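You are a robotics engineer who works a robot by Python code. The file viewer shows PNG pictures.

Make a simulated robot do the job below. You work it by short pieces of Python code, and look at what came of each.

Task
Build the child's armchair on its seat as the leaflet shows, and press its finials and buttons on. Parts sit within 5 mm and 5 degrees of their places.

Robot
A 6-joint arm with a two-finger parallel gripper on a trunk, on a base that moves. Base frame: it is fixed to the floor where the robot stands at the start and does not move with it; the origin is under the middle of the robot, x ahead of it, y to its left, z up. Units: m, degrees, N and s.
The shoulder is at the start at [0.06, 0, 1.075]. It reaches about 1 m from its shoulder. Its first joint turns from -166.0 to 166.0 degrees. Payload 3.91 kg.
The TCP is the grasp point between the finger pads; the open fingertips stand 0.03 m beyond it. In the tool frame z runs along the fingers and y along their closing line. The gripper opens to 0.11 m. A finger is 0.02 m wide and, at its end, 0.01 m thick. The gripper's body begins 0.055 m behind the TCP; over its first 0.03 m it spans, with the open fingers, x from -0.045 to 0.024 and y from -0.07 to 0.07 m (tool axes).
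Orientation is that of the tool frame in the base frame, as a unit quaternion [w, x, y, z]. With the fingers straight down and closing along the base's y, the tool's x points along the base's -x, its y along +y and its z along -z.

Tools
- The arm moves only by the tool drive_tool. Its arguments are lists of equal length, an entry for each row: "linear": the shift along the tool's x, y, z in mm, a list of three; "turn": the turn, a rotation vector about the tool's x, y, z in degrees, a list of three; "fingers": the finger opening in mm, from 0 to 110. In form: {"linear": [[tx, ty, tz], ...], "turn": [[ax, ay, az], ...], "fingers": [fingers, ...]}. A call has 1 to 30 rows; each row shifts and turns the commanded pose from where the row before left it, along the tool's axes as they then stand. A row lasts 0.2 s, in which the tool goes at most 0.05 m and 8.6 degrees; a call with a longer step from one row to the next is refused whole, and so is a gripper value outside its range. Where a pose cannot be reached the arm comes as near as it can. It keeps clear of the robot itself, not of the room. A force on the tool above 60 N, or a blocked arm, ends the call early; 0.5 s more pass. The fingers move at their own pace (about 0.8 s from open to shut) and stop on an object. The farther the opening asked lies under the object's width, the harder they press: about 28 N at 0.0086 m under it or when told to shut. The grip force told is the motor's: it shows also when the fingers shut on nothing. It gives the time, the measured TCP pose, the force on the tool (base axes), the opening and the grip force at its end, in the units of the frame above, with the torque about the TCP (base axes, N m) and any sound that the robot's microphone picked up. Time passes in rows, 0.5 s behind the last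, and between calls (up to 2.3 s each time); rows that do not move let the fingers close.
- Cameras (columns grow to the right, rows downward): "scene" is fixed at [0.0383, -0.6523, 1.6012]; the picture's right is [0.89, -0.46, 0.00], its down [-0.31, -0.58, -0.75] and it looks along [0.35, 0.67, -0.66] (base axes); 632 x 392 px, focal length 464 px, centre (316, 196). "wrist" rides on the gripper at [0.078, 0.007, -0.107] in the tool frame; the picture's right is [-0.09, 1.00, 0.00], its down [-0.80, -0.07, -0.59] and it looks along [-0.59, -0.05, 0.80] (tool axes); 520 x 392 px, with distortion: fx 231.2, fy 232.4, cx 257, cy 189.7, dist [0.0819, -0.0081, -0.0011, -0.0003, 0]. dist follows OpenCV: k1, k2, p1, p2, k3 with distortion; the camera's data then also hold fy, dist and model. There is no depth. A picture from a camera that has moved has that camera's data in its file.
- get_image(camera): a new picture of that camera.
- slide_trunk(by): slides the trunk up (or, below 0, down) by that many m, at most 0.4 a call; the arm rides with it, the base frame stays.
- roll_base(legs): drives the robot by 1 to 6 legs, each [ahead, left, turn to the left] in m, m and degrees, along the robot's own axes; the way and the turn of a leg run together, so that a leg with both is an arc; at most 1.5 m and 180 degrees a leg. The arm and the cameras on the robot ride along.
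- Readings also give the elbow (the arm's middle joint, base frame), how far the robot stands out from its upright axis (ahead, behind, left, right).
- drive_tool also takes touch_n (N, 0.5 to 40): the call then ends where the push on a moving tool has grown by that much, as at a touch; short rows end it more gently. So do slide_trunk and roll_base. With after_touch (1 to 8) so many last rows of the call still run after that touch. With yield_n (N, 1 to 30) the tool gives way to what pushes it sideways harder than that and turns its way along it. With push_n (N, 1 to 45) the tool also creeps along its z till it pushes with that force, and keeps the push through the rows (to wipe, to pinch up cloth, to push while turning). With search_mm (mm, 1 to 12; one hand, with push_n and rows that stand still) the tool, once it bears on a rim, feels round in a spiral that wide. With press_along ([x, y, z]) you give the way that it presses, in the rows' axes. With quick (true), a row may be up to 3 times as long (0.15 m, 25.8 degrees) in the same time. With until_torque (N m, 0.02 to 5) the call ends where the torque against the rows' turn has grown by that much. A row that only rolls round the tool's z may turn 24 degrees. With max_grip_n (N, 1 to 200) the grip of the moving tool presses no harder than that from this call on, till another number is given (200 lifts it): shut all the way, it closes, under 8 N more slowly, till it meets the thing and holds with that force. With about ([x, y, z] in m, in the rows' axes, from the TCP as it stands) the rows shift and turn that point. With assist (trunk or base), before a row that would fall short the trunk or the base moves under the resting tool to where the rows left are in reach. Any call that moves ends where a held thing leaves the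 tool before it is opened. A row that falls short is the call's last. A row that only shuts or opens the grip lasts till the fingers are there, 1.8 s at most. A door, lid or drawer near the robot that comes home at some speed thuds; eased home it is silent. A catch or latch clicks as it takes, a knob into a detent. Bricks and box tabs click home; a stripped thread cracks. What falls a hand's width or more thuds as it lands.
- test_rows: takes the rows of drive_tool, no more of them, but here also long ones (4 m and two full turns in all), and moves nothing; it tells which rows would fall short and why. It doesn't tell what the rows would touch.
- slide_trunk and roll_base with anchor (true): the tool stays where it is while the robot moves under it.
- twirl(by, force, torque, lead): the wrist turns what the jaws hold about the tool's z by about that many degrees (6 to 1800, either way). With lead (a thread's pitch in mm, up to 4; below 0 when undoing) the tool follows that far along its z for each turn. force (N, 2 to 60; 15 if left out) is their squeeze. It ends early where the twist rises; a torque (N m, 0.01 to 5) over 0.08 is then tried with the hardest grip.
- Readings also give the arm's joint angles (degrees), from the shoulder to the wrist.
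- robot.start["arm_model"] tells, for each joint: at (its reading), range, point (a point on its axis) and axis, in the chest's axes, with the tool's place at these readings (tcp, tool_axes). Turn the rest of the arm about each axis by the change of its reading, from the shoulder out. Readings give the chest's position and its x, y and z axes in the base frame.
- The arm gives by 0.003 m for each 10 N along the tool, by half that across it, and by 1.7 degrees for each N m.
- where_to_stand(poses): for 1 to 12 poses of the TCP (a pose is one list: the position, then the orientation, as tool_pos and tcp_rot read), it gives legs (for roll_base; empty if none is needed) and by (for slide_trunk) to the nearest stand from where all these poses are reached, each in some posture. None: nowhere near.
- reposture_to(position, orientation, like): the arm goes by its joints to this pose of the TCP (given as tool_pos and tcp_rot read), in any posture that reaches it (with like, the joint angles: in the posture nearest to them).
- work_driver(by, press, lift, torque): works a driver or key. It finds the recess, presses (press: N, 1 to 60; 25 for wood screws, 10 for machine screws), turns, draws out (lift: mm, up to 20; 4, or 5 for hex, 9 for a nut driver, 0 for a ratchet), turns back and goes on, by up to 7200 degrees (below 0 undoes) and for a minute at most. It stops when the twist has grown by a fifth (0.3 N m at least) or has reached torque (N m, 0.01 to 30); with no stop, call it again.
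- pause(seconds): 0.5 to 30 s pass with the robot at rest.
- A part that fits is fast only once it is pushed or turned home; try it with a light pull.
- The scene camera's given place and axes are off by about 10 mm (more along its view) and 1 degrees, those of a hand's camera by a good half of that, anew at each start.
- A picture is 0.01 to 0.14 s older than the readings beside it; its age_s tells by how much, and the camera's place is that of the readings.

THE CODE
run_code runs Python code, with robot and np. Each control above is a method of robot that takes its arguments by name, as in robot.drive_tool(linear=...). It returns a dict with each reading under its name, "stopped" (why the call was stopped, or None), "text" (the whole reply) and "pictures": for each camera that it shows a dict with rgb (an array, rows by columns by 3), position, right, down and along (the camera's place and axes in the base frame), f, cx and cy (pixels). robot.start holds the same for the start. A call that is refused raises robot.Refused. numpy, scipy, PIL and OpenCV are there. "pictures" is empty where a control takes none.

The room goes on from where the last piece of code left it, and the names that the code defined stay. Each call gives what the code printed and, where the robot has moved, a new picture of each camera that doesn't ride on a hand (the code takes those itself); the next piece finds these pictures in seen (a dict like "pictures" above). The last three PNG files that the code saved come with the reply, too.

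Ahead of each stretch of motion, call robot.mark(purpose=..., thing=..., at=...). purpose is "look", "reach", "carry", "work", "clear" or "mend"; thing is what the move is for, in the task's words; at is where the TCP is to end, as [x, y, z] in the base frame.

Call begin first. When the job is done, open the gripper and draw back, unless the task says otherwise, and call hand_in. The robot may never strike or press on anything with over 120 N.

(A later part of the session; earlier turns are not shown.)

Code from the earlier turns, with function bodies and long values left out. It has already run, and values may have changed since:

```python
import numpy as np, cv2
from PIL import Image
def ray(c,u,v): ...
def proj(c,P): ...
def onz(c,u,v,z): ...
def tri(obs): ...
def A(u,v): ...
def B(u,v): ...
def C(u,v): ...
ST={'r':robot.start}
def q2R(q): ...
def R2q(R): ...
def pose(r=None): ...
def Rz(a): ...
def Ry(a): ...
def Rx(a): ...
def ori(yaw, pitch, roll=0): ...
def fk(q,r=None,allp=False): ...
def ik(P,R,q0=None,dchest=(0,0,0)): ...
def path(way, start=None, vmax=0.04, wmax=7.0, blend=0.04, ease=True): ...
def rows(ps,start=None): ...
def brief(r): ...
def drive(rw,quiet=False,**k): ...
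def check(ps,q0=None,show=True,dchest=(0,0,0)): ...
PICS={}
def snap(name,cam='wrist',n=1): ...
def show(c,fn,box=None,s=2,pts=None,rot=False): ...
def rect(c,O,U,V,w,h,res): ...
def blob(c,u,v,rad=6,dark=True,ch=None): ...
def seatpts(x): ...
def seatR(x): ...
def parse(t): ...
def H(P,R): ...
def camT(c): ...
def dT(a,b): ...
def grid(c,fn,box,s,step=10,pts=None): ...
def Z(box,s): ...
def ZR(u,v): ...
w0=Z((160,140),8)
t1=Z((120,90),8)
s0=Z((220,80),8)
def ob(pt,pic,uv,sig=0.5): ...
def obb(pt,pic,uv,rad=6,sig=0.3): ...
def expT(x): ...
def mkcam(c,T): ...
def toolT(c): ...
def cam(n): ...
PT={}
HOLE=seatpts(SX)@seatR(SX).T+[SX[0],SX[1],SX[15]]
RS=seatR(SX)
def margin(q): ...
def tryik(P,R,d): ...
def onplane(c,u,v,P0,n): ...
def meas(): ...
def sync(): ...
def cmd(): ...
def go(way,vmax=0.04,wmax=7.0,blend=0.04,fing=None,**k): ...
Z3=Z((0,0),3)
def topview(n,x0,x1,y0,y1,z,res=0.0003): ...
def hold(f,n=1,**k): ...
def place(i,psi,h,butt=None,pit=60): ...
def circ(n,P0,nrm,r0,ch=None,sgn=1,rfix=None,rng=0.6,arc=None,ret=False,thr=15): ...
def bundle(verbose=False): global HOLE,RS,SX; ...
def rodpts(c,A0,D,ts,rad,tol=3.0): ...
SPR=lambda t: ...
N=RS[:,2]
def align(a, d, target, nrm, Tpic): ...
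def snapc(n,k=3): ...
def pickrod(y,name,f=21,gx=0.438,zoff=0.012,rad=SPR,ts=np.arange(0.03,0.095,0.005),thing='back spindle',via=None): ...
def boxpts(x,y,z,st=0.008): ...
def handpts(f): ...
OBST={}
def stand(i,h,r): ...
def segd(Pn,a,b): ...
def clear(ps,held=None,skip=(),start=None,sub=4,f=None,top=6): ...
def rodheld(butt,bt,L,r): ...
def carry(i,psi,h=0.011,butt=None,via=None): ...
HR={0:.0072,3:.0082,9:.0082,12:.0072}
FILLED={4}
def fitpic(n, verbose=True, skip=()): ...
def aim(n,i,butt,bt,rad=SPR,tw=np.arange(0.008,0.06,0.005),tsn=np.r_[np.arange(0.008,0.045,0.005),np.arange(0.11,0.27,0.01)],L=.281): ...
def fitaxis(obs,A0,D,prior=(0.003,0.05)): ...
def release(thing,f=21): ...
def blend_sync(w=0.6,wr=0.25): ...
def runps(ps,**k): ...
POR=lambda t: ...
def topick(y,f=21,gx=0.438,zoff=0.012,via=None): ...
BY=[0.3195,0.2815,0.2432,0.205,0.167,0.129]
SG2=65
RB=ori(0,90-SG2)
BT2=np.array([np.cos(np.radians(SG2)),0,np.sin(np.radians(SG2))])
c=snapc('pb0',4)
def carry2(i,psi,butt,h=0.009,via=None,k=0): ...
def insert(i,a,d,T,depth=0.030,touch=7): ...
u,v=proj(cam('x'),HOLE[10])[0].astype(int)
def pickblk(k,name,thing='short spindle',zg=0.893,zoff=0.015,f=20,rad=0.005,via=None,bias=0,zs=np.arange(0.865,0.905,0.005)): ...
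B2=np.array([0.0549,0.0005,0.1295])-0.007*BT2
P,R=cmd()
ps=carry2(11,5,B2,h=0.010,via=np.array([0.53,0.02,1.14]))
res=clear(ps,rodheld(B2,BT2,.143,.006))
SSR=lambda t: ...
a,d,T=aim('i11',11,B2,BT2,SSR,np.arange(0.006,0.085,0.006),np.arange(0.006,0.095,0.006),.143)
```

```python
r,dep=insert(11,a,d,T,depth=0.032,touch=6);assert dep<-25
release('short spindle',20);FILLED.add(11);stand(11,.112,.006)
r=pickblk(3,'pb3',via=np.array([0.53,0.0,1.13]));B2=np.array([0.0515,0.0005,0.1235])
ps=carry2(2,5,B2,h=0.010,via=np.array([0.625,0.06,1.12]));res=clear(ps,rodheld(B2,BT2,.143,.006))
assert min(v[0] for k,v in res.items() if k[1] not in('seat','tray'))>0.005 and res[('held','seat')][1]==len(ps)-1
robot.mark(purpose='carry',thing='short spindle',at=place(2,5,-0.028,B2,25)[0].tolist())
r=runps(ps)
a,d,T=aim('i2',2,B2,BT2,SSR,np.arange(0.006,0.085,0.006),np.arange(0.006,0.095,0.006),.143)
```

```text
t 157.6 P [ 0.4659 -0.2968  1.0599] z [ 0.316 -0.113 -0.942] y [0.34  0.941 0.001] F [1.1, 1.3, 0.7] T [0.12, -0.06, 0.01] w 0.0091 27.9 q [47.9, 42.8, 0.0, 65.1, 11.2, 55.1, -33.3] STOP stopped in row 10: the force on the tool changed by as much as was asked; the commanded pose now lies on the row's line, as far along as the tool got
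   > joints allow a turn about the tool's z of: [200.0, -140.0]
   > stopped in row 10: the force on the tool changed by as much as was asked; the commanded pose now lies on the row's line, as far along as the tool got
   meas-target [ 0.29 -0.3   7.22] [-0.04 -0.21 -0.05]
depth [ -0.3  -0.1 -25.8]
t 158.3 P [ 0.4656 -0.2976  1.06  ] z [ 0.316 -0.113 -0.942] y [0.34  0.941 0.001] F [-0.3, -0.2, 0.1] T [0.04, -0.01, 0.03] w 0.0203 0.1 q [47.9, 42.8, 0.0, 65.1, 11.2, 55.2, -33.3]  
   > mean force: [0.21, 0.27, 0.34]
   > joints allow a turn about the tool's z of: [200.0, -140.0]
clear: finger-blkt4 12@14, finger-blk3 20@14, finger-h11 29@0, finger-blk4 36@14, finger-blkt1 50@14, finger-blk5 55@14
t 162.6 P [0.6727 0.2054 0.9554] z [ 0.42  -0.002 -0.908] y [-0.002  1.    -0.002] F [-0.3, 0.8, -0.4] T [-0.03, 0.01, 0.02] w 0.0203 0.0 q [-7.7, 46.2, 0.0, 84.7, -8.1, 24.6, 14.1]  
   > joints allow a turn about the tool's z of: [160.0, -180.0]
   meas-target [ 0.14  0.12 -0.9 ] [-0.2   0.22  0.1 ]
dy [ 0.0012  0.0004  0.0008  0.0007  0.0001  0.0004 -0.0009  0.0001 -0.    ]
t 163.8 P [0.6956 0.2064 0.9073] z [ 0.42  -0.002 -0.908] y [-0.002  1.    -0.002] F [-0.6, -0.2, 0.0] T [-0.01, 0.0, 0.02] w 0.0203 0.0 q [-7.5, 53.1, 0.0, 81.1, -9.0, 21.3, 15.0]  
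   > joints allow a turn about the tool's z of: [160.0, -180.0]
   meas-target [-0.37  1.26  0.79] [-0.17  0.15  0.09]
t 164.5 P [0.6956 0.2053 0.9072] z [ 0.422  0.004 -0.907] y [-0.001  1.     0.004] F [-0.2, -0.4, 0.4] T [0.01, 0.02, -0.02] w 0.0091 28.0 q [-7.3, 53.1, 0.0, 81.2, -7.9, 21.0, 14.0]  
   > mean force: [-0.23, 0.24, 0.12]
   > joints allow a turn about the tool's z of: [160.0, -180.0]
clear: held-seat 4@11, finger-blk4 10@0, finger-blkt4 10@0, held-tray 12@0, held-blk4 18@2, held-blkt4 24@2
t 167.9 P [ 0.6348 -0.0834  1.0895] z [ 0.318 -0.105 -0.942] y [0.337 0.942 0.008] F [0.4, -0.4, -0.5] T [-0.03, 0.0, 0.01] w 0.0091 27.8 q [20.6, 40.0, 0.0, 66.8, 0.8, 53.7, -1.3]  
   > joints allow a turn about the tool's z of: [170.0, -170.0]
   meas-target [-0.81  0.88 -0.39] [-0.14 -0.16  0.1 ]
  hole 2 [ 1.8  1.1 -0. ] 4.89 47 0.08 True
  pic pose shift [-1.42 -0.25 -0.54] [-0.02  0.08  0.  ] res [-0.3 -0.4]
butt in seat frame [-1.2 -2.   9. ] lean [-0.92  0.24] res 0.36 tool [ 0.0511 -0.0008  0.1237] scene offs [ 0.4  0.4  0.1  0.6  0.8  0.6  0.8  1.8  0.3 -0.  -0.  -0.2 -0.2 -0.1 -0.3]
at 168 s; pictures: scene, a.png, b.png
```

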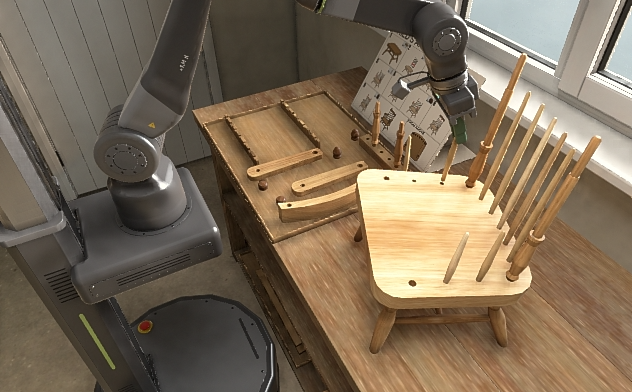

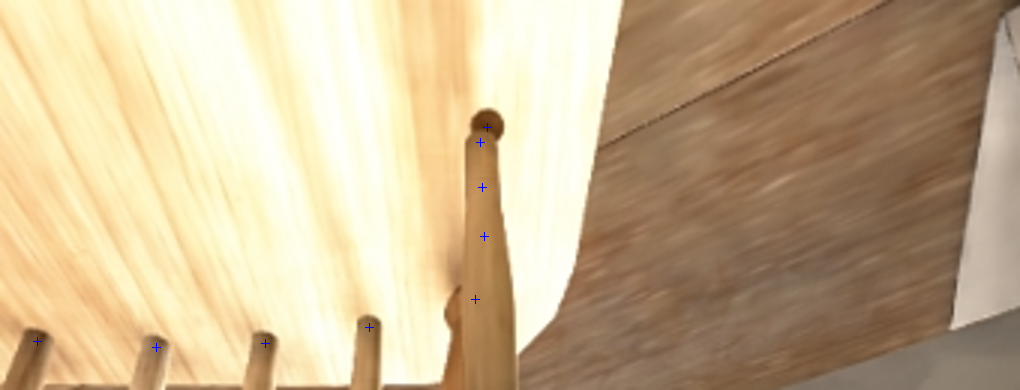

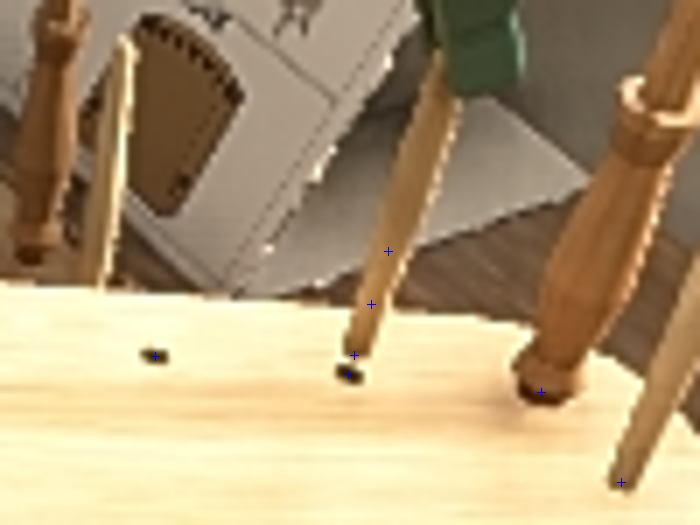

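```python
def half(d,w=0.5):
    x=d*w+N*(1-w);return x/np.linalg.norm(x)
r,dep=insert(2,a,half(d),T,depth=0.032,touch=6);assert dep<-25
release('short spindle',20);FILLED.add(2);stand(2,.112,.006)
r=pickblk(5,'pb5',via=np.array([0.62,0.02,1.11]))
ps=carry2(1,5,B2,h=0.010,via=np.array([0.60,0.05,1.13]));res=clear(ps,rodheld(B2,BT2,.143,.006))
assert min(v[0] for k,v in res.items() if k[1] not in('seat','tray'))>0.005 and res[('held','seat')][1]==len(ps)-1
robot.mark(purpose='carry',thing='short spindle',at=place(1,5,-0.028,B2,25)[0].tolist())
r=runps(ps)
a,d,T=aim('i1',1,B2,BT2,SSR,np.arange(0.006,0.085,0.006),np.arange(0.006,0.095,0.006),.143)
```

```text
t 170.6 P [ 0.634  -0.0816  1.0537] z [ 0.309 -0.098 -0.946] y [0.334 0.943 0.012] F [0.8, 0.1, 0.1] T [0.03, 0.0, 0.04] w 0.0091 28.2 q [20.5, 42.2, 0.0, 69.2, 1.2, 49.5, -1.4] STOP stopped in row 10: the force on the tool changed by as much as was asked; the commanded pose now lies on the row's line, as far along as the tool got
   > joints allow a turn about the tool's z of: [170.0, -170.0]
   > stopped in row 10: the force on the tool changed by as much as was asked; the commanded pose now lies on the row's line, as far along as the tool got
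   meas-target [ 0.64 -0.02  6.75] [-0.04 -0.13  0.16]
depth [ -0.1   0.3 -26.2]
t 171.4 P [ 0.6338 -0.0812  1.0536] z [ 0.309 -0.098 -0.946] y [0.334 0.943 0.012] F [0.4, -0.4, 0.1] T [0.0, -0.03, -0.03] w 0.0204 0.0 q [20.5, 42.2, 0.0, 69.2, 1.2, 49.5, -1.4]  
   > mean force: [0.08, -0.27, 0.07]
   > joints allow a turn about the tool's z of: [170.0, -170.0]
clear: finger-blkt4 13@7, finger-blk5 20@7, finger-h2 25@0, finger-blk4 36@7, finger-h3 62@0, body-h3 69@0
t 174.6 P [0.6727 0.1294 0.9546] z [ 0.424 -0.002 -0.906] y [ 0.     1.    -0.002] F [1.0, 0.0, 0.4] T [-0.01, 0.0, 0.03] w 0.0204 0.1 q [0.5, 46.5, 0.0, 82.6, 0.5, 25.8, -0.9]  
   > joints allow a turn about the tool's z of: [170.0, -170.0]
   meas-target [-0.83  0.8  -2.14] [-0.02  0.01 -0.05]
dy [ 0.0002  0.0001  0.     -0.      0.0001 -0.     -0.     -0.     -0.0002]
t 175.8 P [0.6965 0.1286 0.9089] z [ 0.424 -0.002 -0.906] y [ 0.     1.    -0.002] F [0.5, -0.5, 0.4] T [-0.01, 0.02, 0.03] w 0.0204 0.0 q [0.6, 53.2, 0.0, 78.5, 0.6, 23.2, -1.1]  
   > joints allow a turn about the tool's z of: [170.0, -170.0]
   meas-target [ 0.57 -0.24  2.33] [-0.07 -0.02 -0.05]
t 176.5 P [0.6976 0.1277 0.9072] z [ 0.424 -0.002 -0.906] y [ 0.     1.    -0.002] F [0.0, 0.2, 0.1] T [-0.01, 0.01, -0.01] w 0.0089 27.8 q [0.6, 53.3, 0.0, 78.4, 0.6, 23.1, -1.0]  
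   > mean force: [-0.09, 0.35, 0.05]
   > joints allow a turn about the tool's z of: [170.0, -170.0]
clear: held-seat 4@10, finger-blk4 10@0, finger-blkt4 10@0, held-tray 12@0, held-blk4 19@0, held-blkt4 25@0
t 179.8 P [ 0.5835 -0.0569  1.0965] z [ 0.31  -0.102 -0.945] y [0.336 0.942 0.009] F [-0.7, 0.0, 0.5] T [0.01, 0.0, -0.01] w 0.0089 27.9 q [19.9, 32.8, 0.0, 77.4, 0.6, 50.7, -0.6]  
   > joints allow a turn about the tool's z of: [170.0, -170.0]
   meas-target [-0.8  -2.23  1.08] [0.02 0.23 0.17]
  hole 1 [ 0.7  1.5 -0. ] 4.77 46 0.1 True
  pic pose shift [-0.89 -0.9  -0.22] [-0.05  0.05  0.  ] res [-0.4 -0.1]
butt in seat frame [-2.2 -3.1 10.4] lean [-0.85 -0.29] res 0.32 tool [0.053  0.0003 0.1228] scene offs [-0.8 -0.7 -1.1 -0.5 -1.2 -0.  -0.6 -1.2 -1.2 -1.2 -1.2 -1.2 -1.2 -1.3 -1.2]
at 180 s; pictures: scene, a.png, b.png
```

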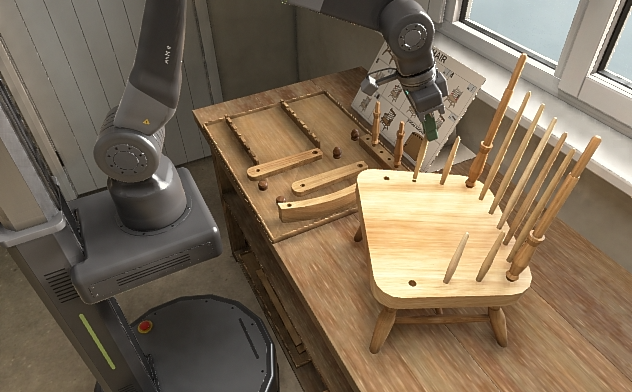

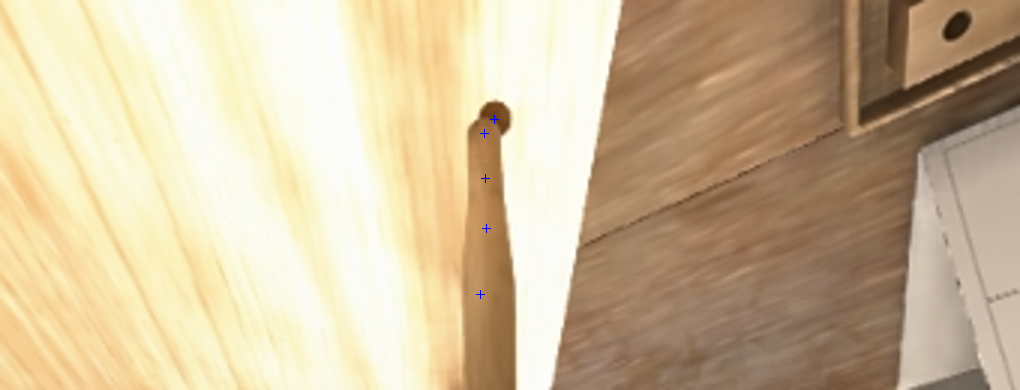

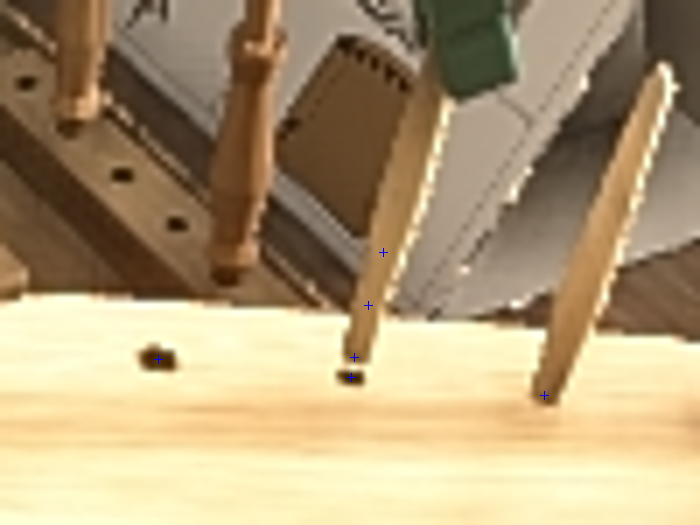

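```python
r,dep=insert(1,a+RS[:,0]*0.001,half(d),T,depth=0.032,touch=6);assert dep<-25
release('short spindle',20);FILLED.add(1);stand(1,.112,.006)
c=cam('pb3');show(c,'a.png',(100,30,380,220),4,pts=[[.7024,y,z] for y in (BY[1],BY[4]) for z in(0.79,0.80,0.85,0.893,0.9,0.916,0.938)])
```

```text
t 182.6 P [ 0.5846 -0.0518  1.0612] z [ 0.308 -0.103 -0.946] y [0.335 0.942 0.006] F [-0.1, -1.1, 0.7] T [0.01, 0.03, -0.05] w 0.0089 28.2 q [19.3, 35.1, 0.0, 80.3, 0.4, 45.5, 0.1] STOP stopped in row 11: the force on the tool changed by as much as was asked; the commanded pose now lies on the row's line, as far along as the tool got
   > joints allow a turn about the tool's z of: [170.0, -170.0]
   > stopped in row 11: the force on the tool changed by as much as was asked; the commanded pose now lies on the row's line, as far along as the tool got
   meas-target [ 2.16 -0.28  8.28] [-0.13 -0.21  0.15]
depth [  1.2   0.7 -24.6]
Traceback (most recent call last):
  File "code56", line 2, in <module>
    r,dep=insert(1,a+RS[:,0]*0.001,half(d),T,depth=0.032,touch=6);assert dep<-25
                                                                         ^^^^^^^
AssertionError
at 183 s; pictures: scene
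```

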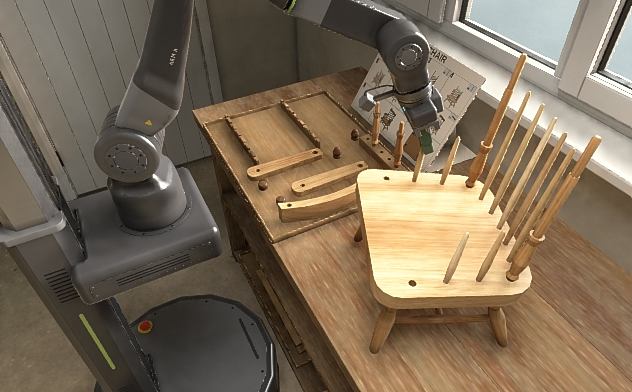

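```python
release('short spindle',20);FILLED.add(1);stand(1,.112,.006)
c=cam('pb3');show(c,'a.png',(100,30,380,220),5,pts=[[.7024,y,z] for y in (BY[1],BY[4]) for z in(0.79,0.80,0.85,0.893,0.9,0.916,0.938)])
print(rodpts(c,np.array([.7024,BY[4],0]),np.array([0,0,1.]),np.array([0.905,0.91,0.915,0.92]),0.0065,4))
```

```text
t 183.4 P [ 0.5845 -0.0518  1.0613] z [ 0.307 -0.101 -0.946] y [0.334 0.942 0.008] F [-0.3, 0.4, 0.5] T [-0.02, 0.01, -0.01] w 0.0203 0.0 q [19.3, 35.1, 0.0, 80.3, 0.4, 45.6, 0.0]  
   > mean force: [0.24, 0.13, 0.08]
   > joints allow a turn about the tool's z of: [170.0, -170.0]
[[212.9886 146.2163   0.905    0.014   81.0977  -4.1835]
 [209.1322 150.9933   0.91     0.0118 157.6615  -0.7016]
 [210.3386 156.2819   0.915    0.0142  90.7984  -2.3106]
 [209.6275 161.5529   0.92     0.0137  67.8554  -2.0106]]
at 183 s; pictures: scene, a.png
```

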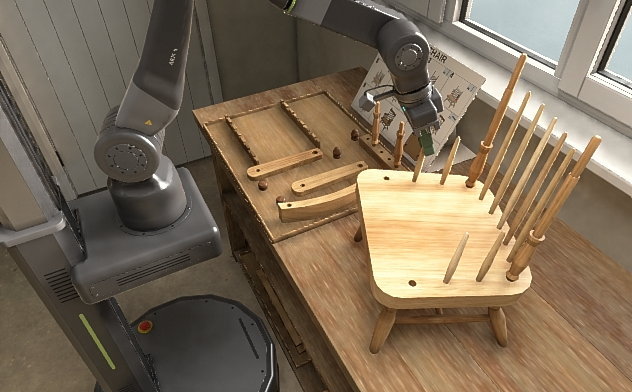

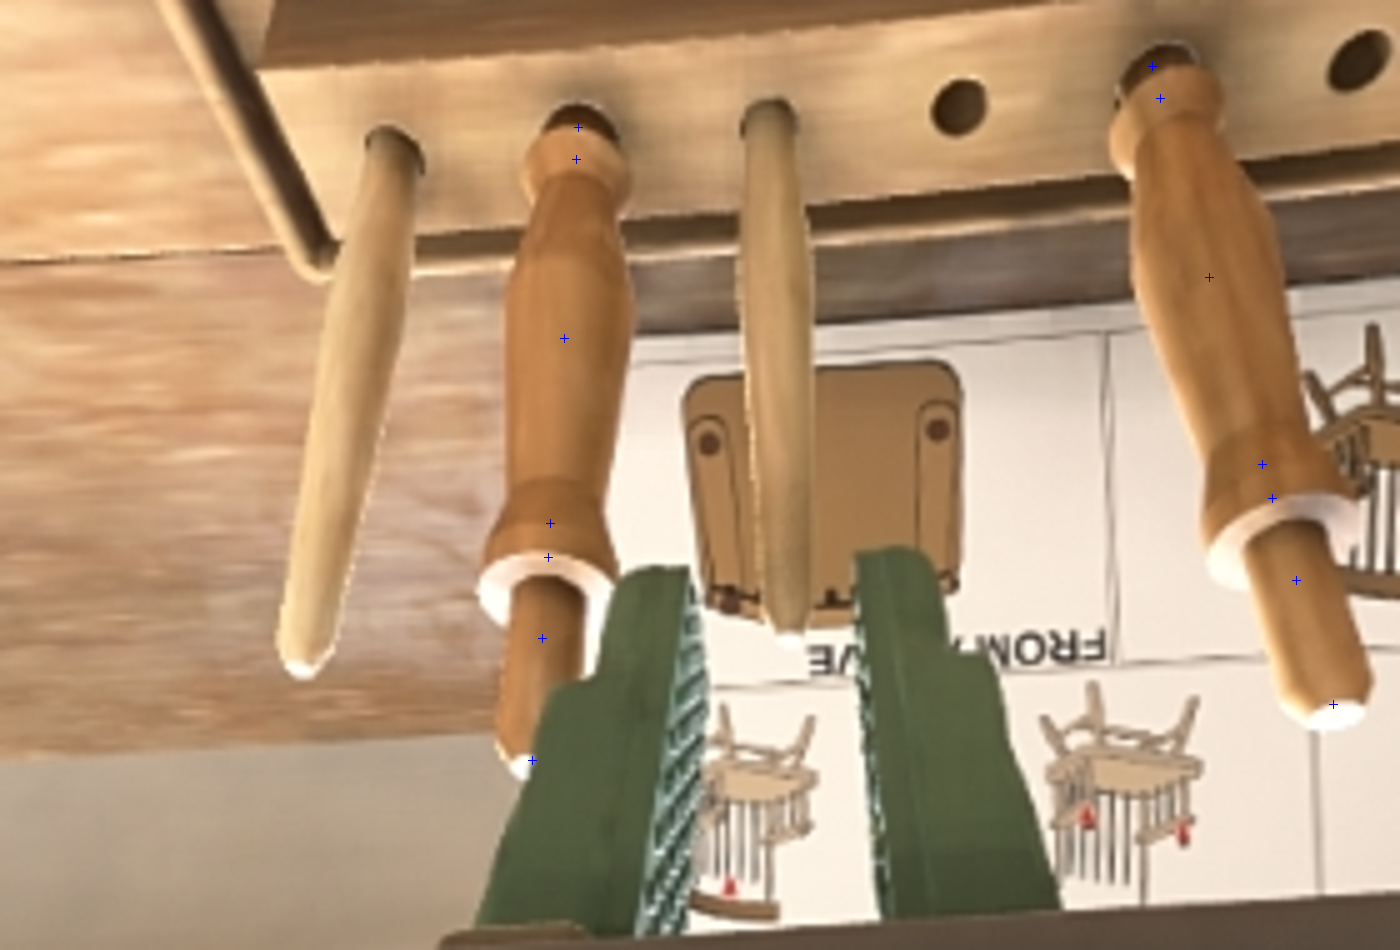

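```python
r=pickblk(1,'pb1',thing='arm stump',zg=0.9285,f=26,rad=0.0065,via=np.array([0.60,0.06,1.11]),zs=np.arange(0.914,0.934,0.003))
B3=np.array([0,0,0.015])+0.1555*BT2
snapc('gb1');P,R=cmd();show(cam('gb1'),'c.png',(130,0,390,220),3,pts=[P+R@(B3-BT2*t) for t in(0,.02,.06,.1,.134,.166)])
def carry2(i,psi,butt,h=0.009,via=None,up=0):
    P0,R0=cmd();P1,R1=place(i,psi,h,butt,90-SG2);hd=R1[:,2]-N*(R1[:,2]@N);hd/=np.linalg.norm(hd)
    way=[(P0+[0,0,0.05],R0,0),(np.array([0.635,P0[1]-0.02,1.04+up]),R0,0),(via,ori(-10,24),0),(P1-hd*0.02+N*0.04,R1,0),(P1,R1,0)]
    return path(way,start=cmd(),blend=0.025,vmax=0.045,wmax=7.5)
ps=carry2(12,5,B3,h=0.012,via=np.array([0.485,0.07,1.175]),up=0.035);res=clear(ps,rodheld(B3,BT2,.166,.012))
print(np.array([p_+r_@B3 for p_,r_,f_ in ps]).round(3).T)
```

```text
clear: finger-h1 25@0, finger-blkt1 32@9, finger-blk1 66@9, finger-h2 68@0, finger-blkt4 92@9, body-h1 103@2
t 186.8 P [0.6743 0.2805 0.9929] z [ 0.425 -0.002 -0.905] y [ 0.002  1.    -0.002] F [-0.1, 0.1, -0.7] T [0.0, -0.02, 0.03] w 0.0264 0.1 q [-15.6, 43.4, 0.0, 83.2, -13.3, 29.6, 25.7]  
   > joints allow a turn about the tool's z of: [140.0, -200.0]
   meas-target [ 1.39 -1.02  0.96] [-0.02 -0.14 -0.12]
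dy [0.0001 0.     0.0008 0.0004 0.0002 0.0001 0.    ]
t 188.1 P [0.6954 0.2809 0.9414] z [ 0.422  0.    -0.907] y [0. 1. 0.] F [0.4, 0.1, -1.0] T [0.02, 0.02, 0.01] w 0.0264 0.1 q [-15.1, 50.2, 0.0, 80.7, -14.9, 25.5, 27.1]  
   > joints allow a turn about the tool's z of: [140.0, -200.0]
   meas-target [-1.37 -0.15 -1.41] [-0.02  0.03 -0.04]
t 188.8 P [0.695  0.281  0.9414] z [ 0.422 -0.002 -0.907] y [ 0.     1.    -0.002] F [-0.2, 0.4, 0.5] T [0.01, 0.01, 0.01] w 0.0105 28.2 q [-15.1, 50.2, 0.0, 80.7, -14.9, 25.6, 27.1]  
   > mean force: [-0.26, -0.02, -0.31]
   > joints allow a turn about the tool's z of: [140.0, -200.0]
clear: held-seat 0@19, held-tray 6@0, held-h11 42@19, finger-h11 60@19, body-blkt4 77@0, held-blk4 84@3
[[ 0.702  0.693  0.669  0.644  0.619  0.594  0.569  0.544  0.519  0.495  0.479  0.468  0.456  0.445  0.433  0.422  0.41   0.399  0.401  0.408]
 [ 0.282  0.279  0.271  0.26   0.233  0.202  0.17   0.139  0.108  0.076  0.037 -0.004 -0.045 -0.086 -0.128 -0.169 -0.21  -0.25  -0.272 -0.275]
 [ 0.795  0.834  0.868  0.9    0.921  0.937  0.953  0.97   0.986  1.001  1.006  1.007  1.008  1.008  1.009  1.01   1.011  1.011  0.99   0.97 ]]
at 189 s; pictures: scene, c.png
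```

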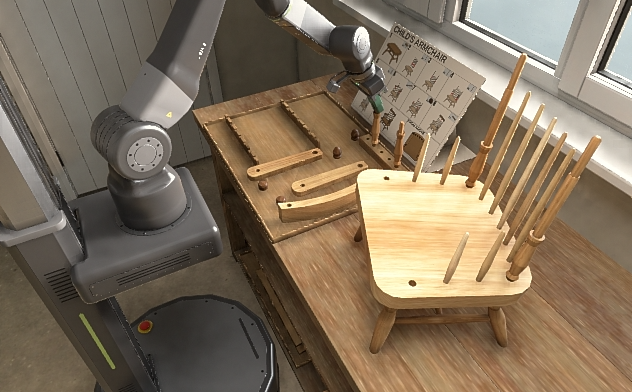

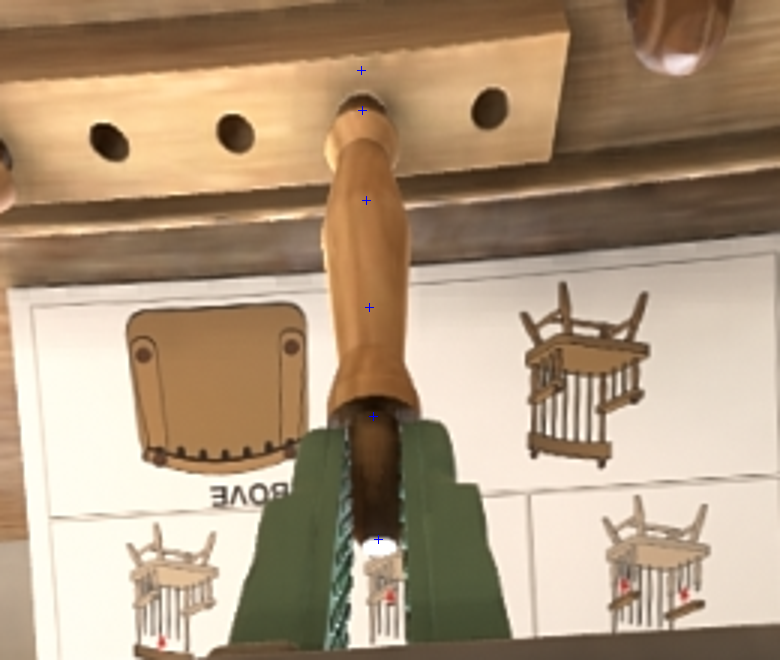

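```python
robot.mark(purpose='carry',thing='arm stump',at=place(12,5,-0.027,B3,25)[0].tolist())
r=runps(ps)
STR=lambda t:np.interp(t,[0,0.026,0.031,0.04,0.066,0.115,0.13,0.134],[.0064,.0064,.0115,.008,.0125,.0085,.012,.012])
HR[0]=HR[12]=0.0065
a,d,T=aim('i12',12,B3,BT2,STR,np.r_[0.005,0.008,0.011,np.arange(0.05,0.11,0.006)],np.r_[np.arange(0.005,0.022,0.003),np.arange(0.046,0.11,0.006)],.166)
```

```text
t 193.9 P [ 0.4184 -0.281   1.139 ] z [ 0.312 -0.102 -0.945] y [0.343 0.939 0.012] F [0.7, 1.2, -0.6] T [0.0, 0.0, -0.02] w 0.0105 27.6 q [50.6, 33.8, 0.0, 66.7, 11.4, 63.5, -34.2]  
   > joints allow a turn about the tool's z of: [200.0, -130.0]
   meas-target [-0.6  -0.84 -0.35] [ 0.2   0.04 -0.24]
  hole 12 [-0.4 -0.  -0. ] 6.9 60 0.15 False
  pic pose shift [0. 0. 0.] [0. 0. 0.] res []
butt in seat frame [ 2.5 -0.7 11.8] lean [0.01 0.06] res 0.21 tool [ 0.0634 -0.0005  0.157 ] scene offs [1.5 1.5 1.5 1.5 1.6 1.6 1.5 1.6 1.7 1.6 1.6 1.5 1.5 1.5 1.6 1.6 1.6]
at 194 s; pictures: scene, a.png, b.png
```

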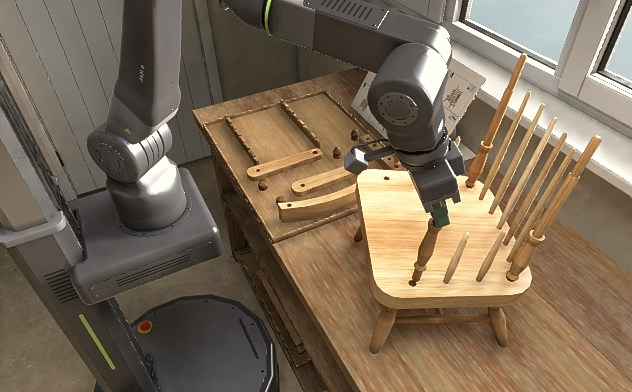

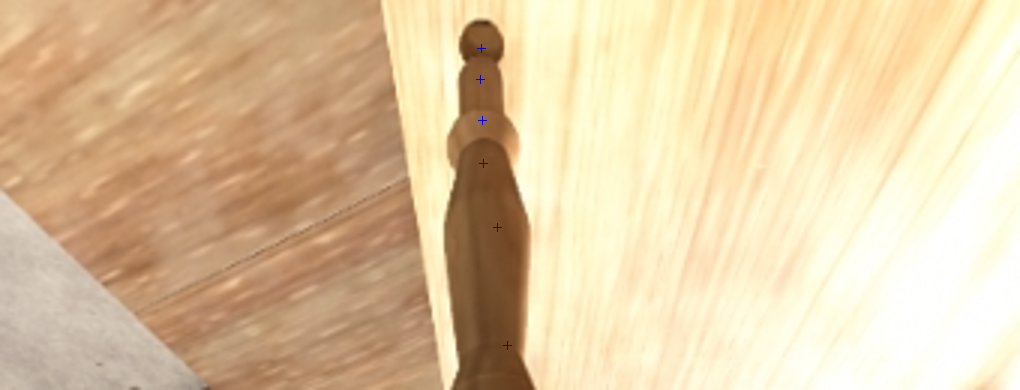

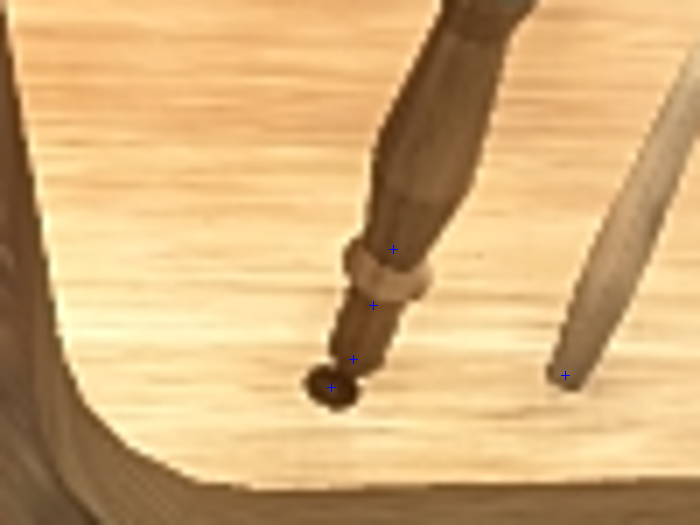

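```python
r,dep=insert(12,a,d,T,depth=0.032,touch=6);assert dep<-23
snap('x','scene',n=2);u,v=proj(cam('x'),HOLE[12])[0].astype(int);show(cam('x'),'c.png',(u-50,v-60,u+50,v+25),7,pts=[HOLE[12]])
release('arm stump',26);FILLED.add(12);stand(12,.135,.011)
r=pickblk(4,'pb4',thing='arm stump',zg=0.9285,f=26,rad=0.0062,via=np.array([0.50,0.0,1.15]),zs=np.arange(0.914,0.934,0.003))
B3=np.array([0.0645,0,0.1565])
ps=carry2(0,5,B3,h=0.014,via=np.array([0.545,0.07,1.175]),up=0.04);res=clear(ps,rodheld(B3,BT2,.166,.012))
assert min(v[0] for k,v in res.items() if k[1] not in('seat','tray'))>0.005 and res[('held','seat')][1]==len(ps)-1
robot.mark(purpose='carry',thing='arm stump',at=place(0,5,-0.027,B3,25)[0].tolist())
r=runps(ps)
a,d,T=aim('i0',0,B3,BT2,STR,np.r_[0.005,0.008,0.011,np.arange(0.05,0.11,0.006)],np.r_[np.arange(0.005,0.022,0.003),np.arange(0.046,0.11,0.006)],.166)
```

```text
t 196.7 P [ 0.4116 -0.2756  1.1004] z [ 0.315 -0.109 -0.943] y [0.341 0.94  0.005] F [-0.4, -1.2, 0.4] T [-0.19, -0.13, -0.04] w 0.0105 27.9 q [50.7, 34.5, 0.0, 71.8, 11.9, 57.3, -35.7] STOP stopped in row 11: the force on the tool changed by as much as was asked; the commanded pose now lies on the row's line, as far along as the tool got
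   > joints allow a turn about the tool's z of: [200.0, -130.0]
   > stopped in row 11: the force on the tool changed by as much as was asked; the commanded pose now lies on the row's line, as far along as the tool got
   meas-target [0.23 1.47 5.85] [-0.44 -0.11 -0.14]
depth [ -1.    1.4 -27.2]
t 197.5 P [ 0.4111 -0.2755  1.1005] z [ 0.312 -0.106 -0.944] y [0.344 0.939 0.009] F [-0.9, 0.1, -0.6] T [0.01, 0.03, 0.0] w 0.0254 0.1 q [50.8, 34.7, 0.0, 71.6, 12.1, 57.8, -35.8]  
   > mean force: [0.37, -0.76, -0.18]
   > joints allow a turn about the tool's z of: [200.0, -130.0]
clear: finger-blkt4 32@13, finger-h12 35@0, finger-blk4 66@13, finger-h1 76@7, finger-h11 96@0, body-h1 97@10
t 201.9 P [0.6736 0.168  0.9911] z [ 0.424 -0.001 -0.906] y [0.004 1.    0.001] F [0.7, 0.0, 0.1] T [0.01, 0.0, 0.0] w 0.0254 0.0 q [-3.6, 42.8, 0.0, 82.7, -3.0, 29.4, 6.0]  
   > joints allow a turn about the tool's z of: [160.0, -180.0]
   meas-target [ 0.6   1.25 -0.76] [ 0.1  -0.06 -0.2 ]
dy [0.0011 0.001  0.001  0.0009 0.0009 0.0009 0.0009]
t 203.2 P [0.6963 0.1666 0.9411] z [ 0.424 -0.    -0.906] y [0.002 1.    0.   ] F [0.2, -0.1, -0.7] T [0.0, -0.01, -0.01] w 0.0254 0.0 q [-3.4, 49.6, 0.0, 79.7, -3.3, 25.6, 6.2]  
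   > joints allow a turn about the tool's z of: [160.0, -180.0]
   meas-target [-0.1  -1.46 -0.55] [ 0.04 -0.06 -0.15]
t 203.9 P [0.6964 0.1671 0.9414] z [ 0.424 -0.    -0.906] y [0.002 1.    0.   ] F [-0.5, -0.2, -1.0] T [0.01, 0.02, 0.05] w 0.0108 27.8 q [-3.4, 49.6, 0.0, 79.7, -3.4, 25.7, 6.2]  
   > mean force: [-0.12, 0.18, 0.21]
   > joints allow a turn about the tool's z of: [160.0, -180.0]
clear: held-seat 2@11, held-tray 6@0, held-h1 42@11, finger-h1 62@11, held-h2 102@11, finger-h2 111@11
t 207.4 P [ 0.533  -0.0275  1.1434] z [ 0.314 -0.105 -0.944] y [0.337 0.942 0.008] F [0.1, -0.7, -0.4] T [0.01, 0.0, 0.0] w 0.0108 27.9 q [18.5, 23.3, 0.0, 83.7, 0.1, 53.6, 1.0]  
   > joints allow a turn about the tool's z of: [170.0, -170.0]
   meas-target [ 0.06 -2.08  2.05] [-0.12 -0.03  0.09]
  hole 0 [-0.6  1.7 -0. ] 6.84 47 0.09 True
  pic pose shift [-0.12 -1.28  0.13] [-0.09  0.01  0.01] res [-0.5  0.1]
butt in seat frame [-1.3 -3.1 15.5] lean [0.23 0.1 ] res 0.26 tool [ 0.0666 -0.0002  0.1555] scene offs [-1.  -1.  -0.9 -1.1 -1.1 -1.4 -0.8 -0.8 -1.  -0.3  0.2 -2.1 -0.7 -0.8 -0.7 -0.8 -1. ]
at 207 s; pictures: scene, c.png, a.png, b.png
```

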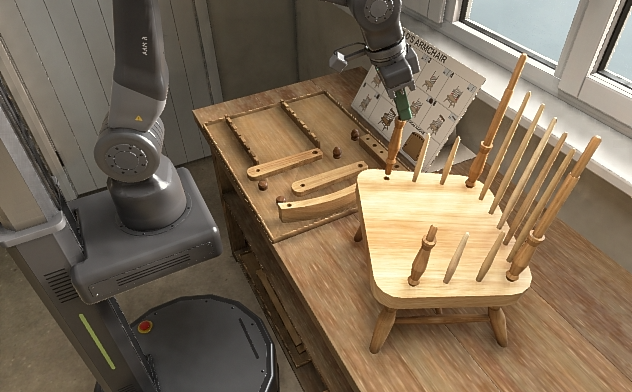

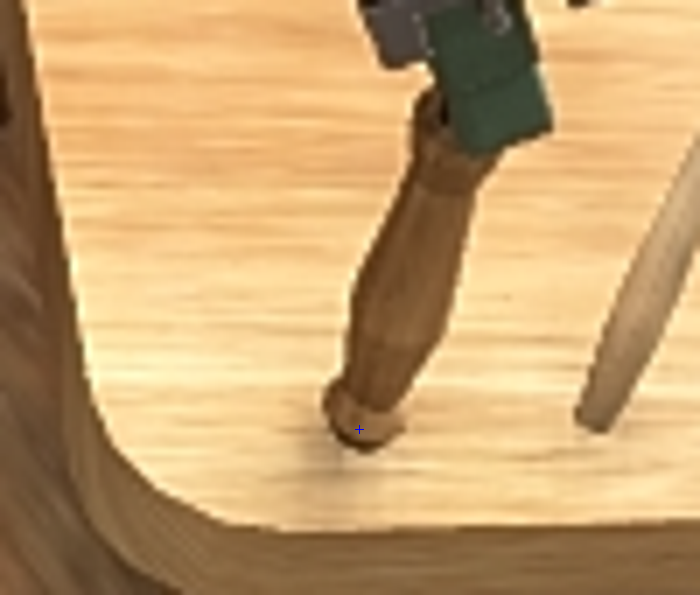

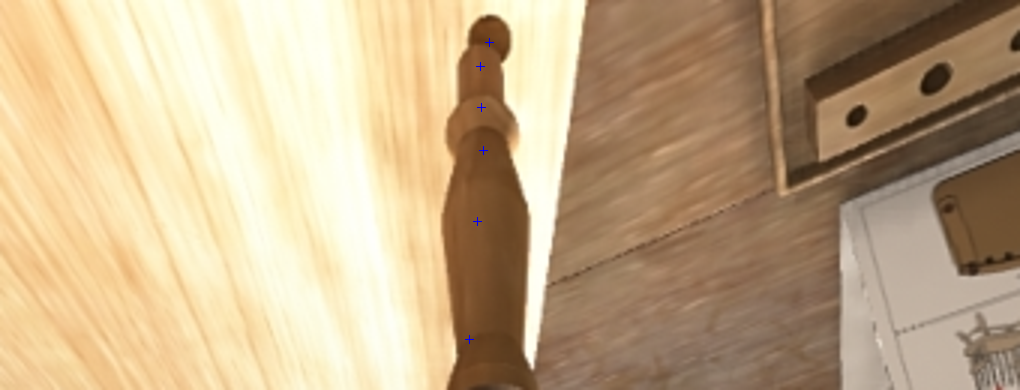

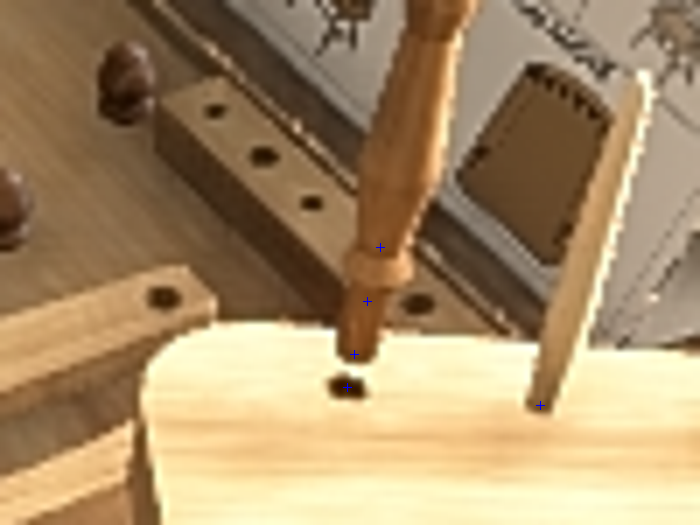

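```python
r,dep=insert(0,a+RS[:,0]*0.0003,d,T,depth=0.032,touch=6)
snap('x','scene',n=2);u,v=proj(cam('x'),HOLE[0])[0].astype(int);show(cam('x'),'c.png',(u-50,v-60,u+50,v+25),7,pts=[HOLE[0]])
for k in('a1f','a1b','a2f','a2b'): print(k,PT[k])
a=topview('tray1',0.33,0.72,0.04,0.42,0.780);Image.fromarray(a).save('a.png')
```

```text
t 210.3 P [ 0.5326 -0.0243  1.1025] z [ 0.32  -0.104 -0.942] y [0.336 0.942 0.011] F [0.9, 0.3, -0.6] T [-0.03, -0.08, 0.02] w 0.0108 28.0 q [18.1, 25.4, 0.0, 88.2, -0.1, 46.9, 1.6] STOP stopped in row 11: the force on the tool changed by as much as was asked; the commanded pose now lies on the row's line, as far along as the tool got
   > joints allow a turn about the tool's z of: [170.0, -170.0]
   > stopped in row 11: the force on the tool changed by as much as was asked; the commanded pose now lies on the row's line, as far along as the tool got
   meas-target [ 2.11 -0.84  7.9 ] [-0.06 -0.04  0.15]
depth [  1.5   0.1 -24.9]
a1f [0.3593 0.3487 0.7816]
a1b [0.5384 0.3464 0.7835]
a2f [0.4417 0.2309 0.7823]
a2b [0.6216 0.2301 0.7828]
at 210 s; pictures: scene, c.png, a.png
```

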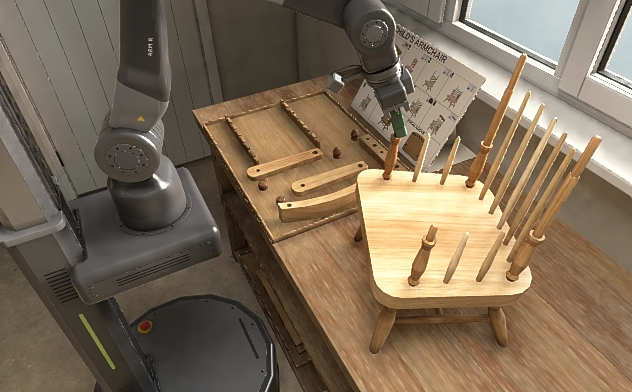

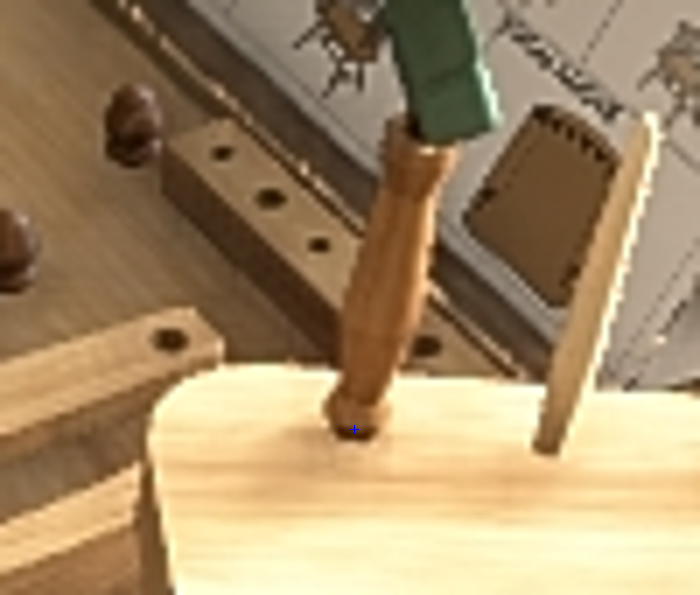

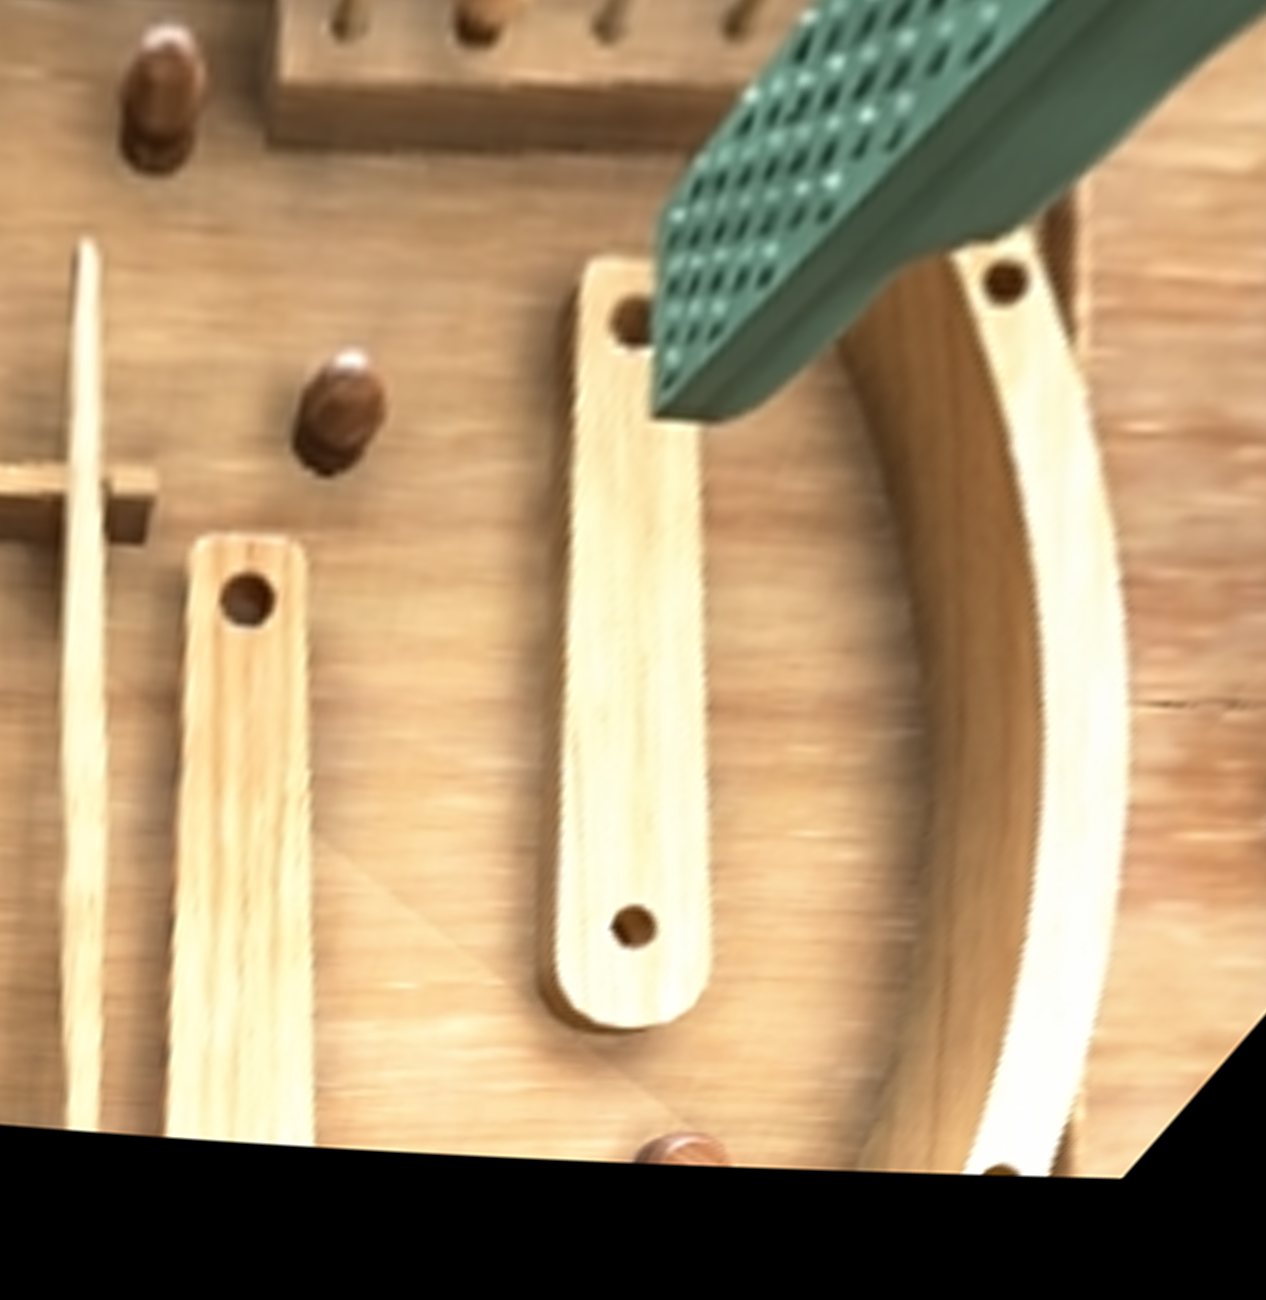

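```python
release('arm stump',26);FILLED.add(0);stand(0,.135,.011)
SN=snap('sN','scene',n=8);cs=cam('sN')
ct1=cam('tray1')
print('crest near hole',tri([(cam('S0'),*blob(PICS['S0'],*s0(556,1002),rad=4)[:2]),(ct1,*ZR(1468,722))]))
for z in(0.81,0.815,0.82): print(z,onz(cam('S0'),*s0(556,1002),z),onz(ct1,*blob(PICS['tray1'],*t1(65,621),rad=5)[:2],z))
print('blk bottom',tri([(cam('pb0'),*Z3(811,54)),(ct1,*t1(908,688)),(cam('gb0'),*Z((130,0),3)(434,57))]))
print('blk top',tri([(cam('pb0'),*Z3(816,100)),(ct1,*t1(912,738)),(cam('gb0'),*Z((130,0),3)(441,119))]))
print('fin1 top',tri([(cam('pb0'),*Z3(917,130)),(ct1,*t1(1022,768)),(cam('gb0'),*Z((130,0),3)(567,155)),(cam('S0'),*s0(1086,393))]))
print('fin2 top',tri([(ct1,*t1(772,500)),(cam('S0'),*s0(942,536))]))
print('but1',tri([(cam('W0'),*w0(409,313)),(cam('S0'),*s0(345,845))]),'but2',tri([(cam('W0'),*w0(204,367)),(cam('S0'),*s0(489,963))]))
for d in [(0,-0.2,0.05),(0,-0.25,0.05),(0,-0.3,0.05),(0,-0.35,0.05),(0,-0.3,0)]:
    print(d)
    for pit in(15,25,35):
        print('  crest top',pit,tryik(HOLE[6]+N*0.342,RS@ori(90,pit),d),'pick',tryik([0.5,0.115,0.796],ori(0,pit),d))
```

```text
t 211.1 P [ 0.5319 -0.0229  1.1018] z [ 0.316 -0.103 -0.943] y [0.334 0.942 0.01 ] F [0.1, 0.0, 0.0] T [0.02, -0.03, -0.01] w 0.0256 0.0 q [18.1, 25.3, 0.0, 88.3, -0.1, 46.9, 1.6]  
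   > mean force: [0.17, -0.17, -0.43]
   > joints allow a turn about the tool's z of: [170.0, -170.0]
crest near hole (array([0.3654, 0.1468, 0.8147]), [np.float64(0.6), np.float64(0.6)])
0.81 [0.3656 0.1489 0.81  ] [0.6148 0.1406 0.81  ]
0.815 [0.3636 0.1439 0.815 ] [0.6115 0.1442 0.815 ]
0.82 [0.3615 0.1388 0.82  ] [0.6081 0.1477 0.82  ]
blk bottom (array([0.6844, 0.3392, 0.7709]), [np.float64(0.5), np.float64(1.4), np.float64(1.0)])
blk top (array([0.6899, 0.3401, 0.7866]), [np.float64(0.3), np.float64(0.8), np.float64(1.1)])
fin1 top (array([0.6914, 0.371 , 0.8024]), [np.float64(1.4), np.float64(1.5), np.float64(1.8), np.float64(1.6)])
fin2 top (array([0.5987, 0.3193, 0.8002]), [np.float64(0.8), np.float64(0.8)])
but1 (array([0.35  , 0.2919, 0.7725]), [np.float64(0.3), np.float64(0.3)]) but2 (array([0.368, 0.213, 0.773]), [np.float64(1.1), np.float64(1.1)])
(0, -0.2, 0.05)
  crest top 15 (array([ 21.,  54.,  16.,  17., 113., -79.]), np.float64(0.0), 2) pick (array([-23.,  64., 102.,   7.,  -1.,  15.]), np.float64(20.5), 50)
  crest top 25 (array([ 24.,  53.,  18.,  27., 112., -79.]), np.float64(0.0), 3) pick (array([-24.,  64.,  99.,  57., -12., -35.]), np.float64(0.0), 53)
  crest top 35 (array([ 27.,  53.,  20.,  37., 110., -78.]), np.float64(0.0), 5) pick (array([-29.,  68., 105.,  35., -29.,  -7.]), np.float64(0.0), 47)
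(0, -0.25, 0.05)
  crest top 15 (array([ 17.,  49.,  25.,  16., 109., -76.]), np.float64(0.0), 6) pick (array([ -16.,   65.,  106., -141.,    7.,  157.]), np.float64(0.0), 15)
  crest top 25 (array([ 20.,  49.,  26.,  27., 107., -77.]), np.float64(0.0), 8) pick (array([-26.,  64.,  95.,  83., -11., -59.]), np.float64(0.0), 54)
  crest top 35 (array([ 23.,  48.,  29.,  36., 105., -78.]), np.float64(0.0), 10) pick (array([-34.,  67., 100.,  49., -26., -17.]), np.float64(0.0), 51)
(0, -0.3, 0.05)
  crest top 15 (array([ 12.,  46.,  30.,  16., 105., -73.]), np.float64(0.0), 10) pick (array([ -25.,   66.,  104., -119.,    7.,  144.]), np.float64(0.0), 28)
  crest top 25 (array([ 16.,  45.,  33.,  26., 102., -74.]), np.float64(0.0), 13) pick (array([-30.,  64.,  91., 102., -12., -75.]), np.float64(0.0), 54)
  crest top 35 (array([ 19.,  44.,  35.,  36., 100., -76.]), np.float64(0.0), 15) pick (array([-38.,  67.,  95.,  64., -23., -30.]), np.float64(0.0), 51)
(0, -0.35, 0.05)
  crest top 15 (array([  8.,  44.,  35.,  16., 102., -69.]), np.float64(0.0), 13) pick (array([-35.,  67., 101., -88.,   9., 122.]), np.float64(0.0), 50)
  crest top 25 (array([ 11.,  42.,  37.,  26.,  99., -71.]), np.float64(0.0), 16) pick (array([ -32.,   67.,  103., -132.,   17.,  162.]), np.float64(0.0), 10)
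  crest top 35 (array([ 15.,  42.,  40.,  36.,  96., -74.]), np.float64(0.0), 19) pick (array([-41.,  67.,  89.,  80., -23., -44.]), np.float64(0.0), 51)
(0, -0.3, 0)
  crest top 15 (array([ 13.,  47.,  20.,  17., 114., -70.]), np.float64(0.0), 1) pick (array([-30.,  59., 107., -85.,   8., 114.]), np.float64(0.0), 45)
  crest top 25 (array([ 16.,  46.,  24.,  27., 110., -70.]), np.float64(0.0), 5) pick (array([ -25.,   60.,  109., -138.,   16.,  162.]), np.float64(0.0), 10)
  crest top 35 (array([ 19.,  44.,  27.,  37., 106., -71.]), np.float64(0.0), 9) pick (array([-36.,  59.,  97.,  75., -21., -43.]), np.float64(0.0), 55)
at 211 s; pictures: scene
```

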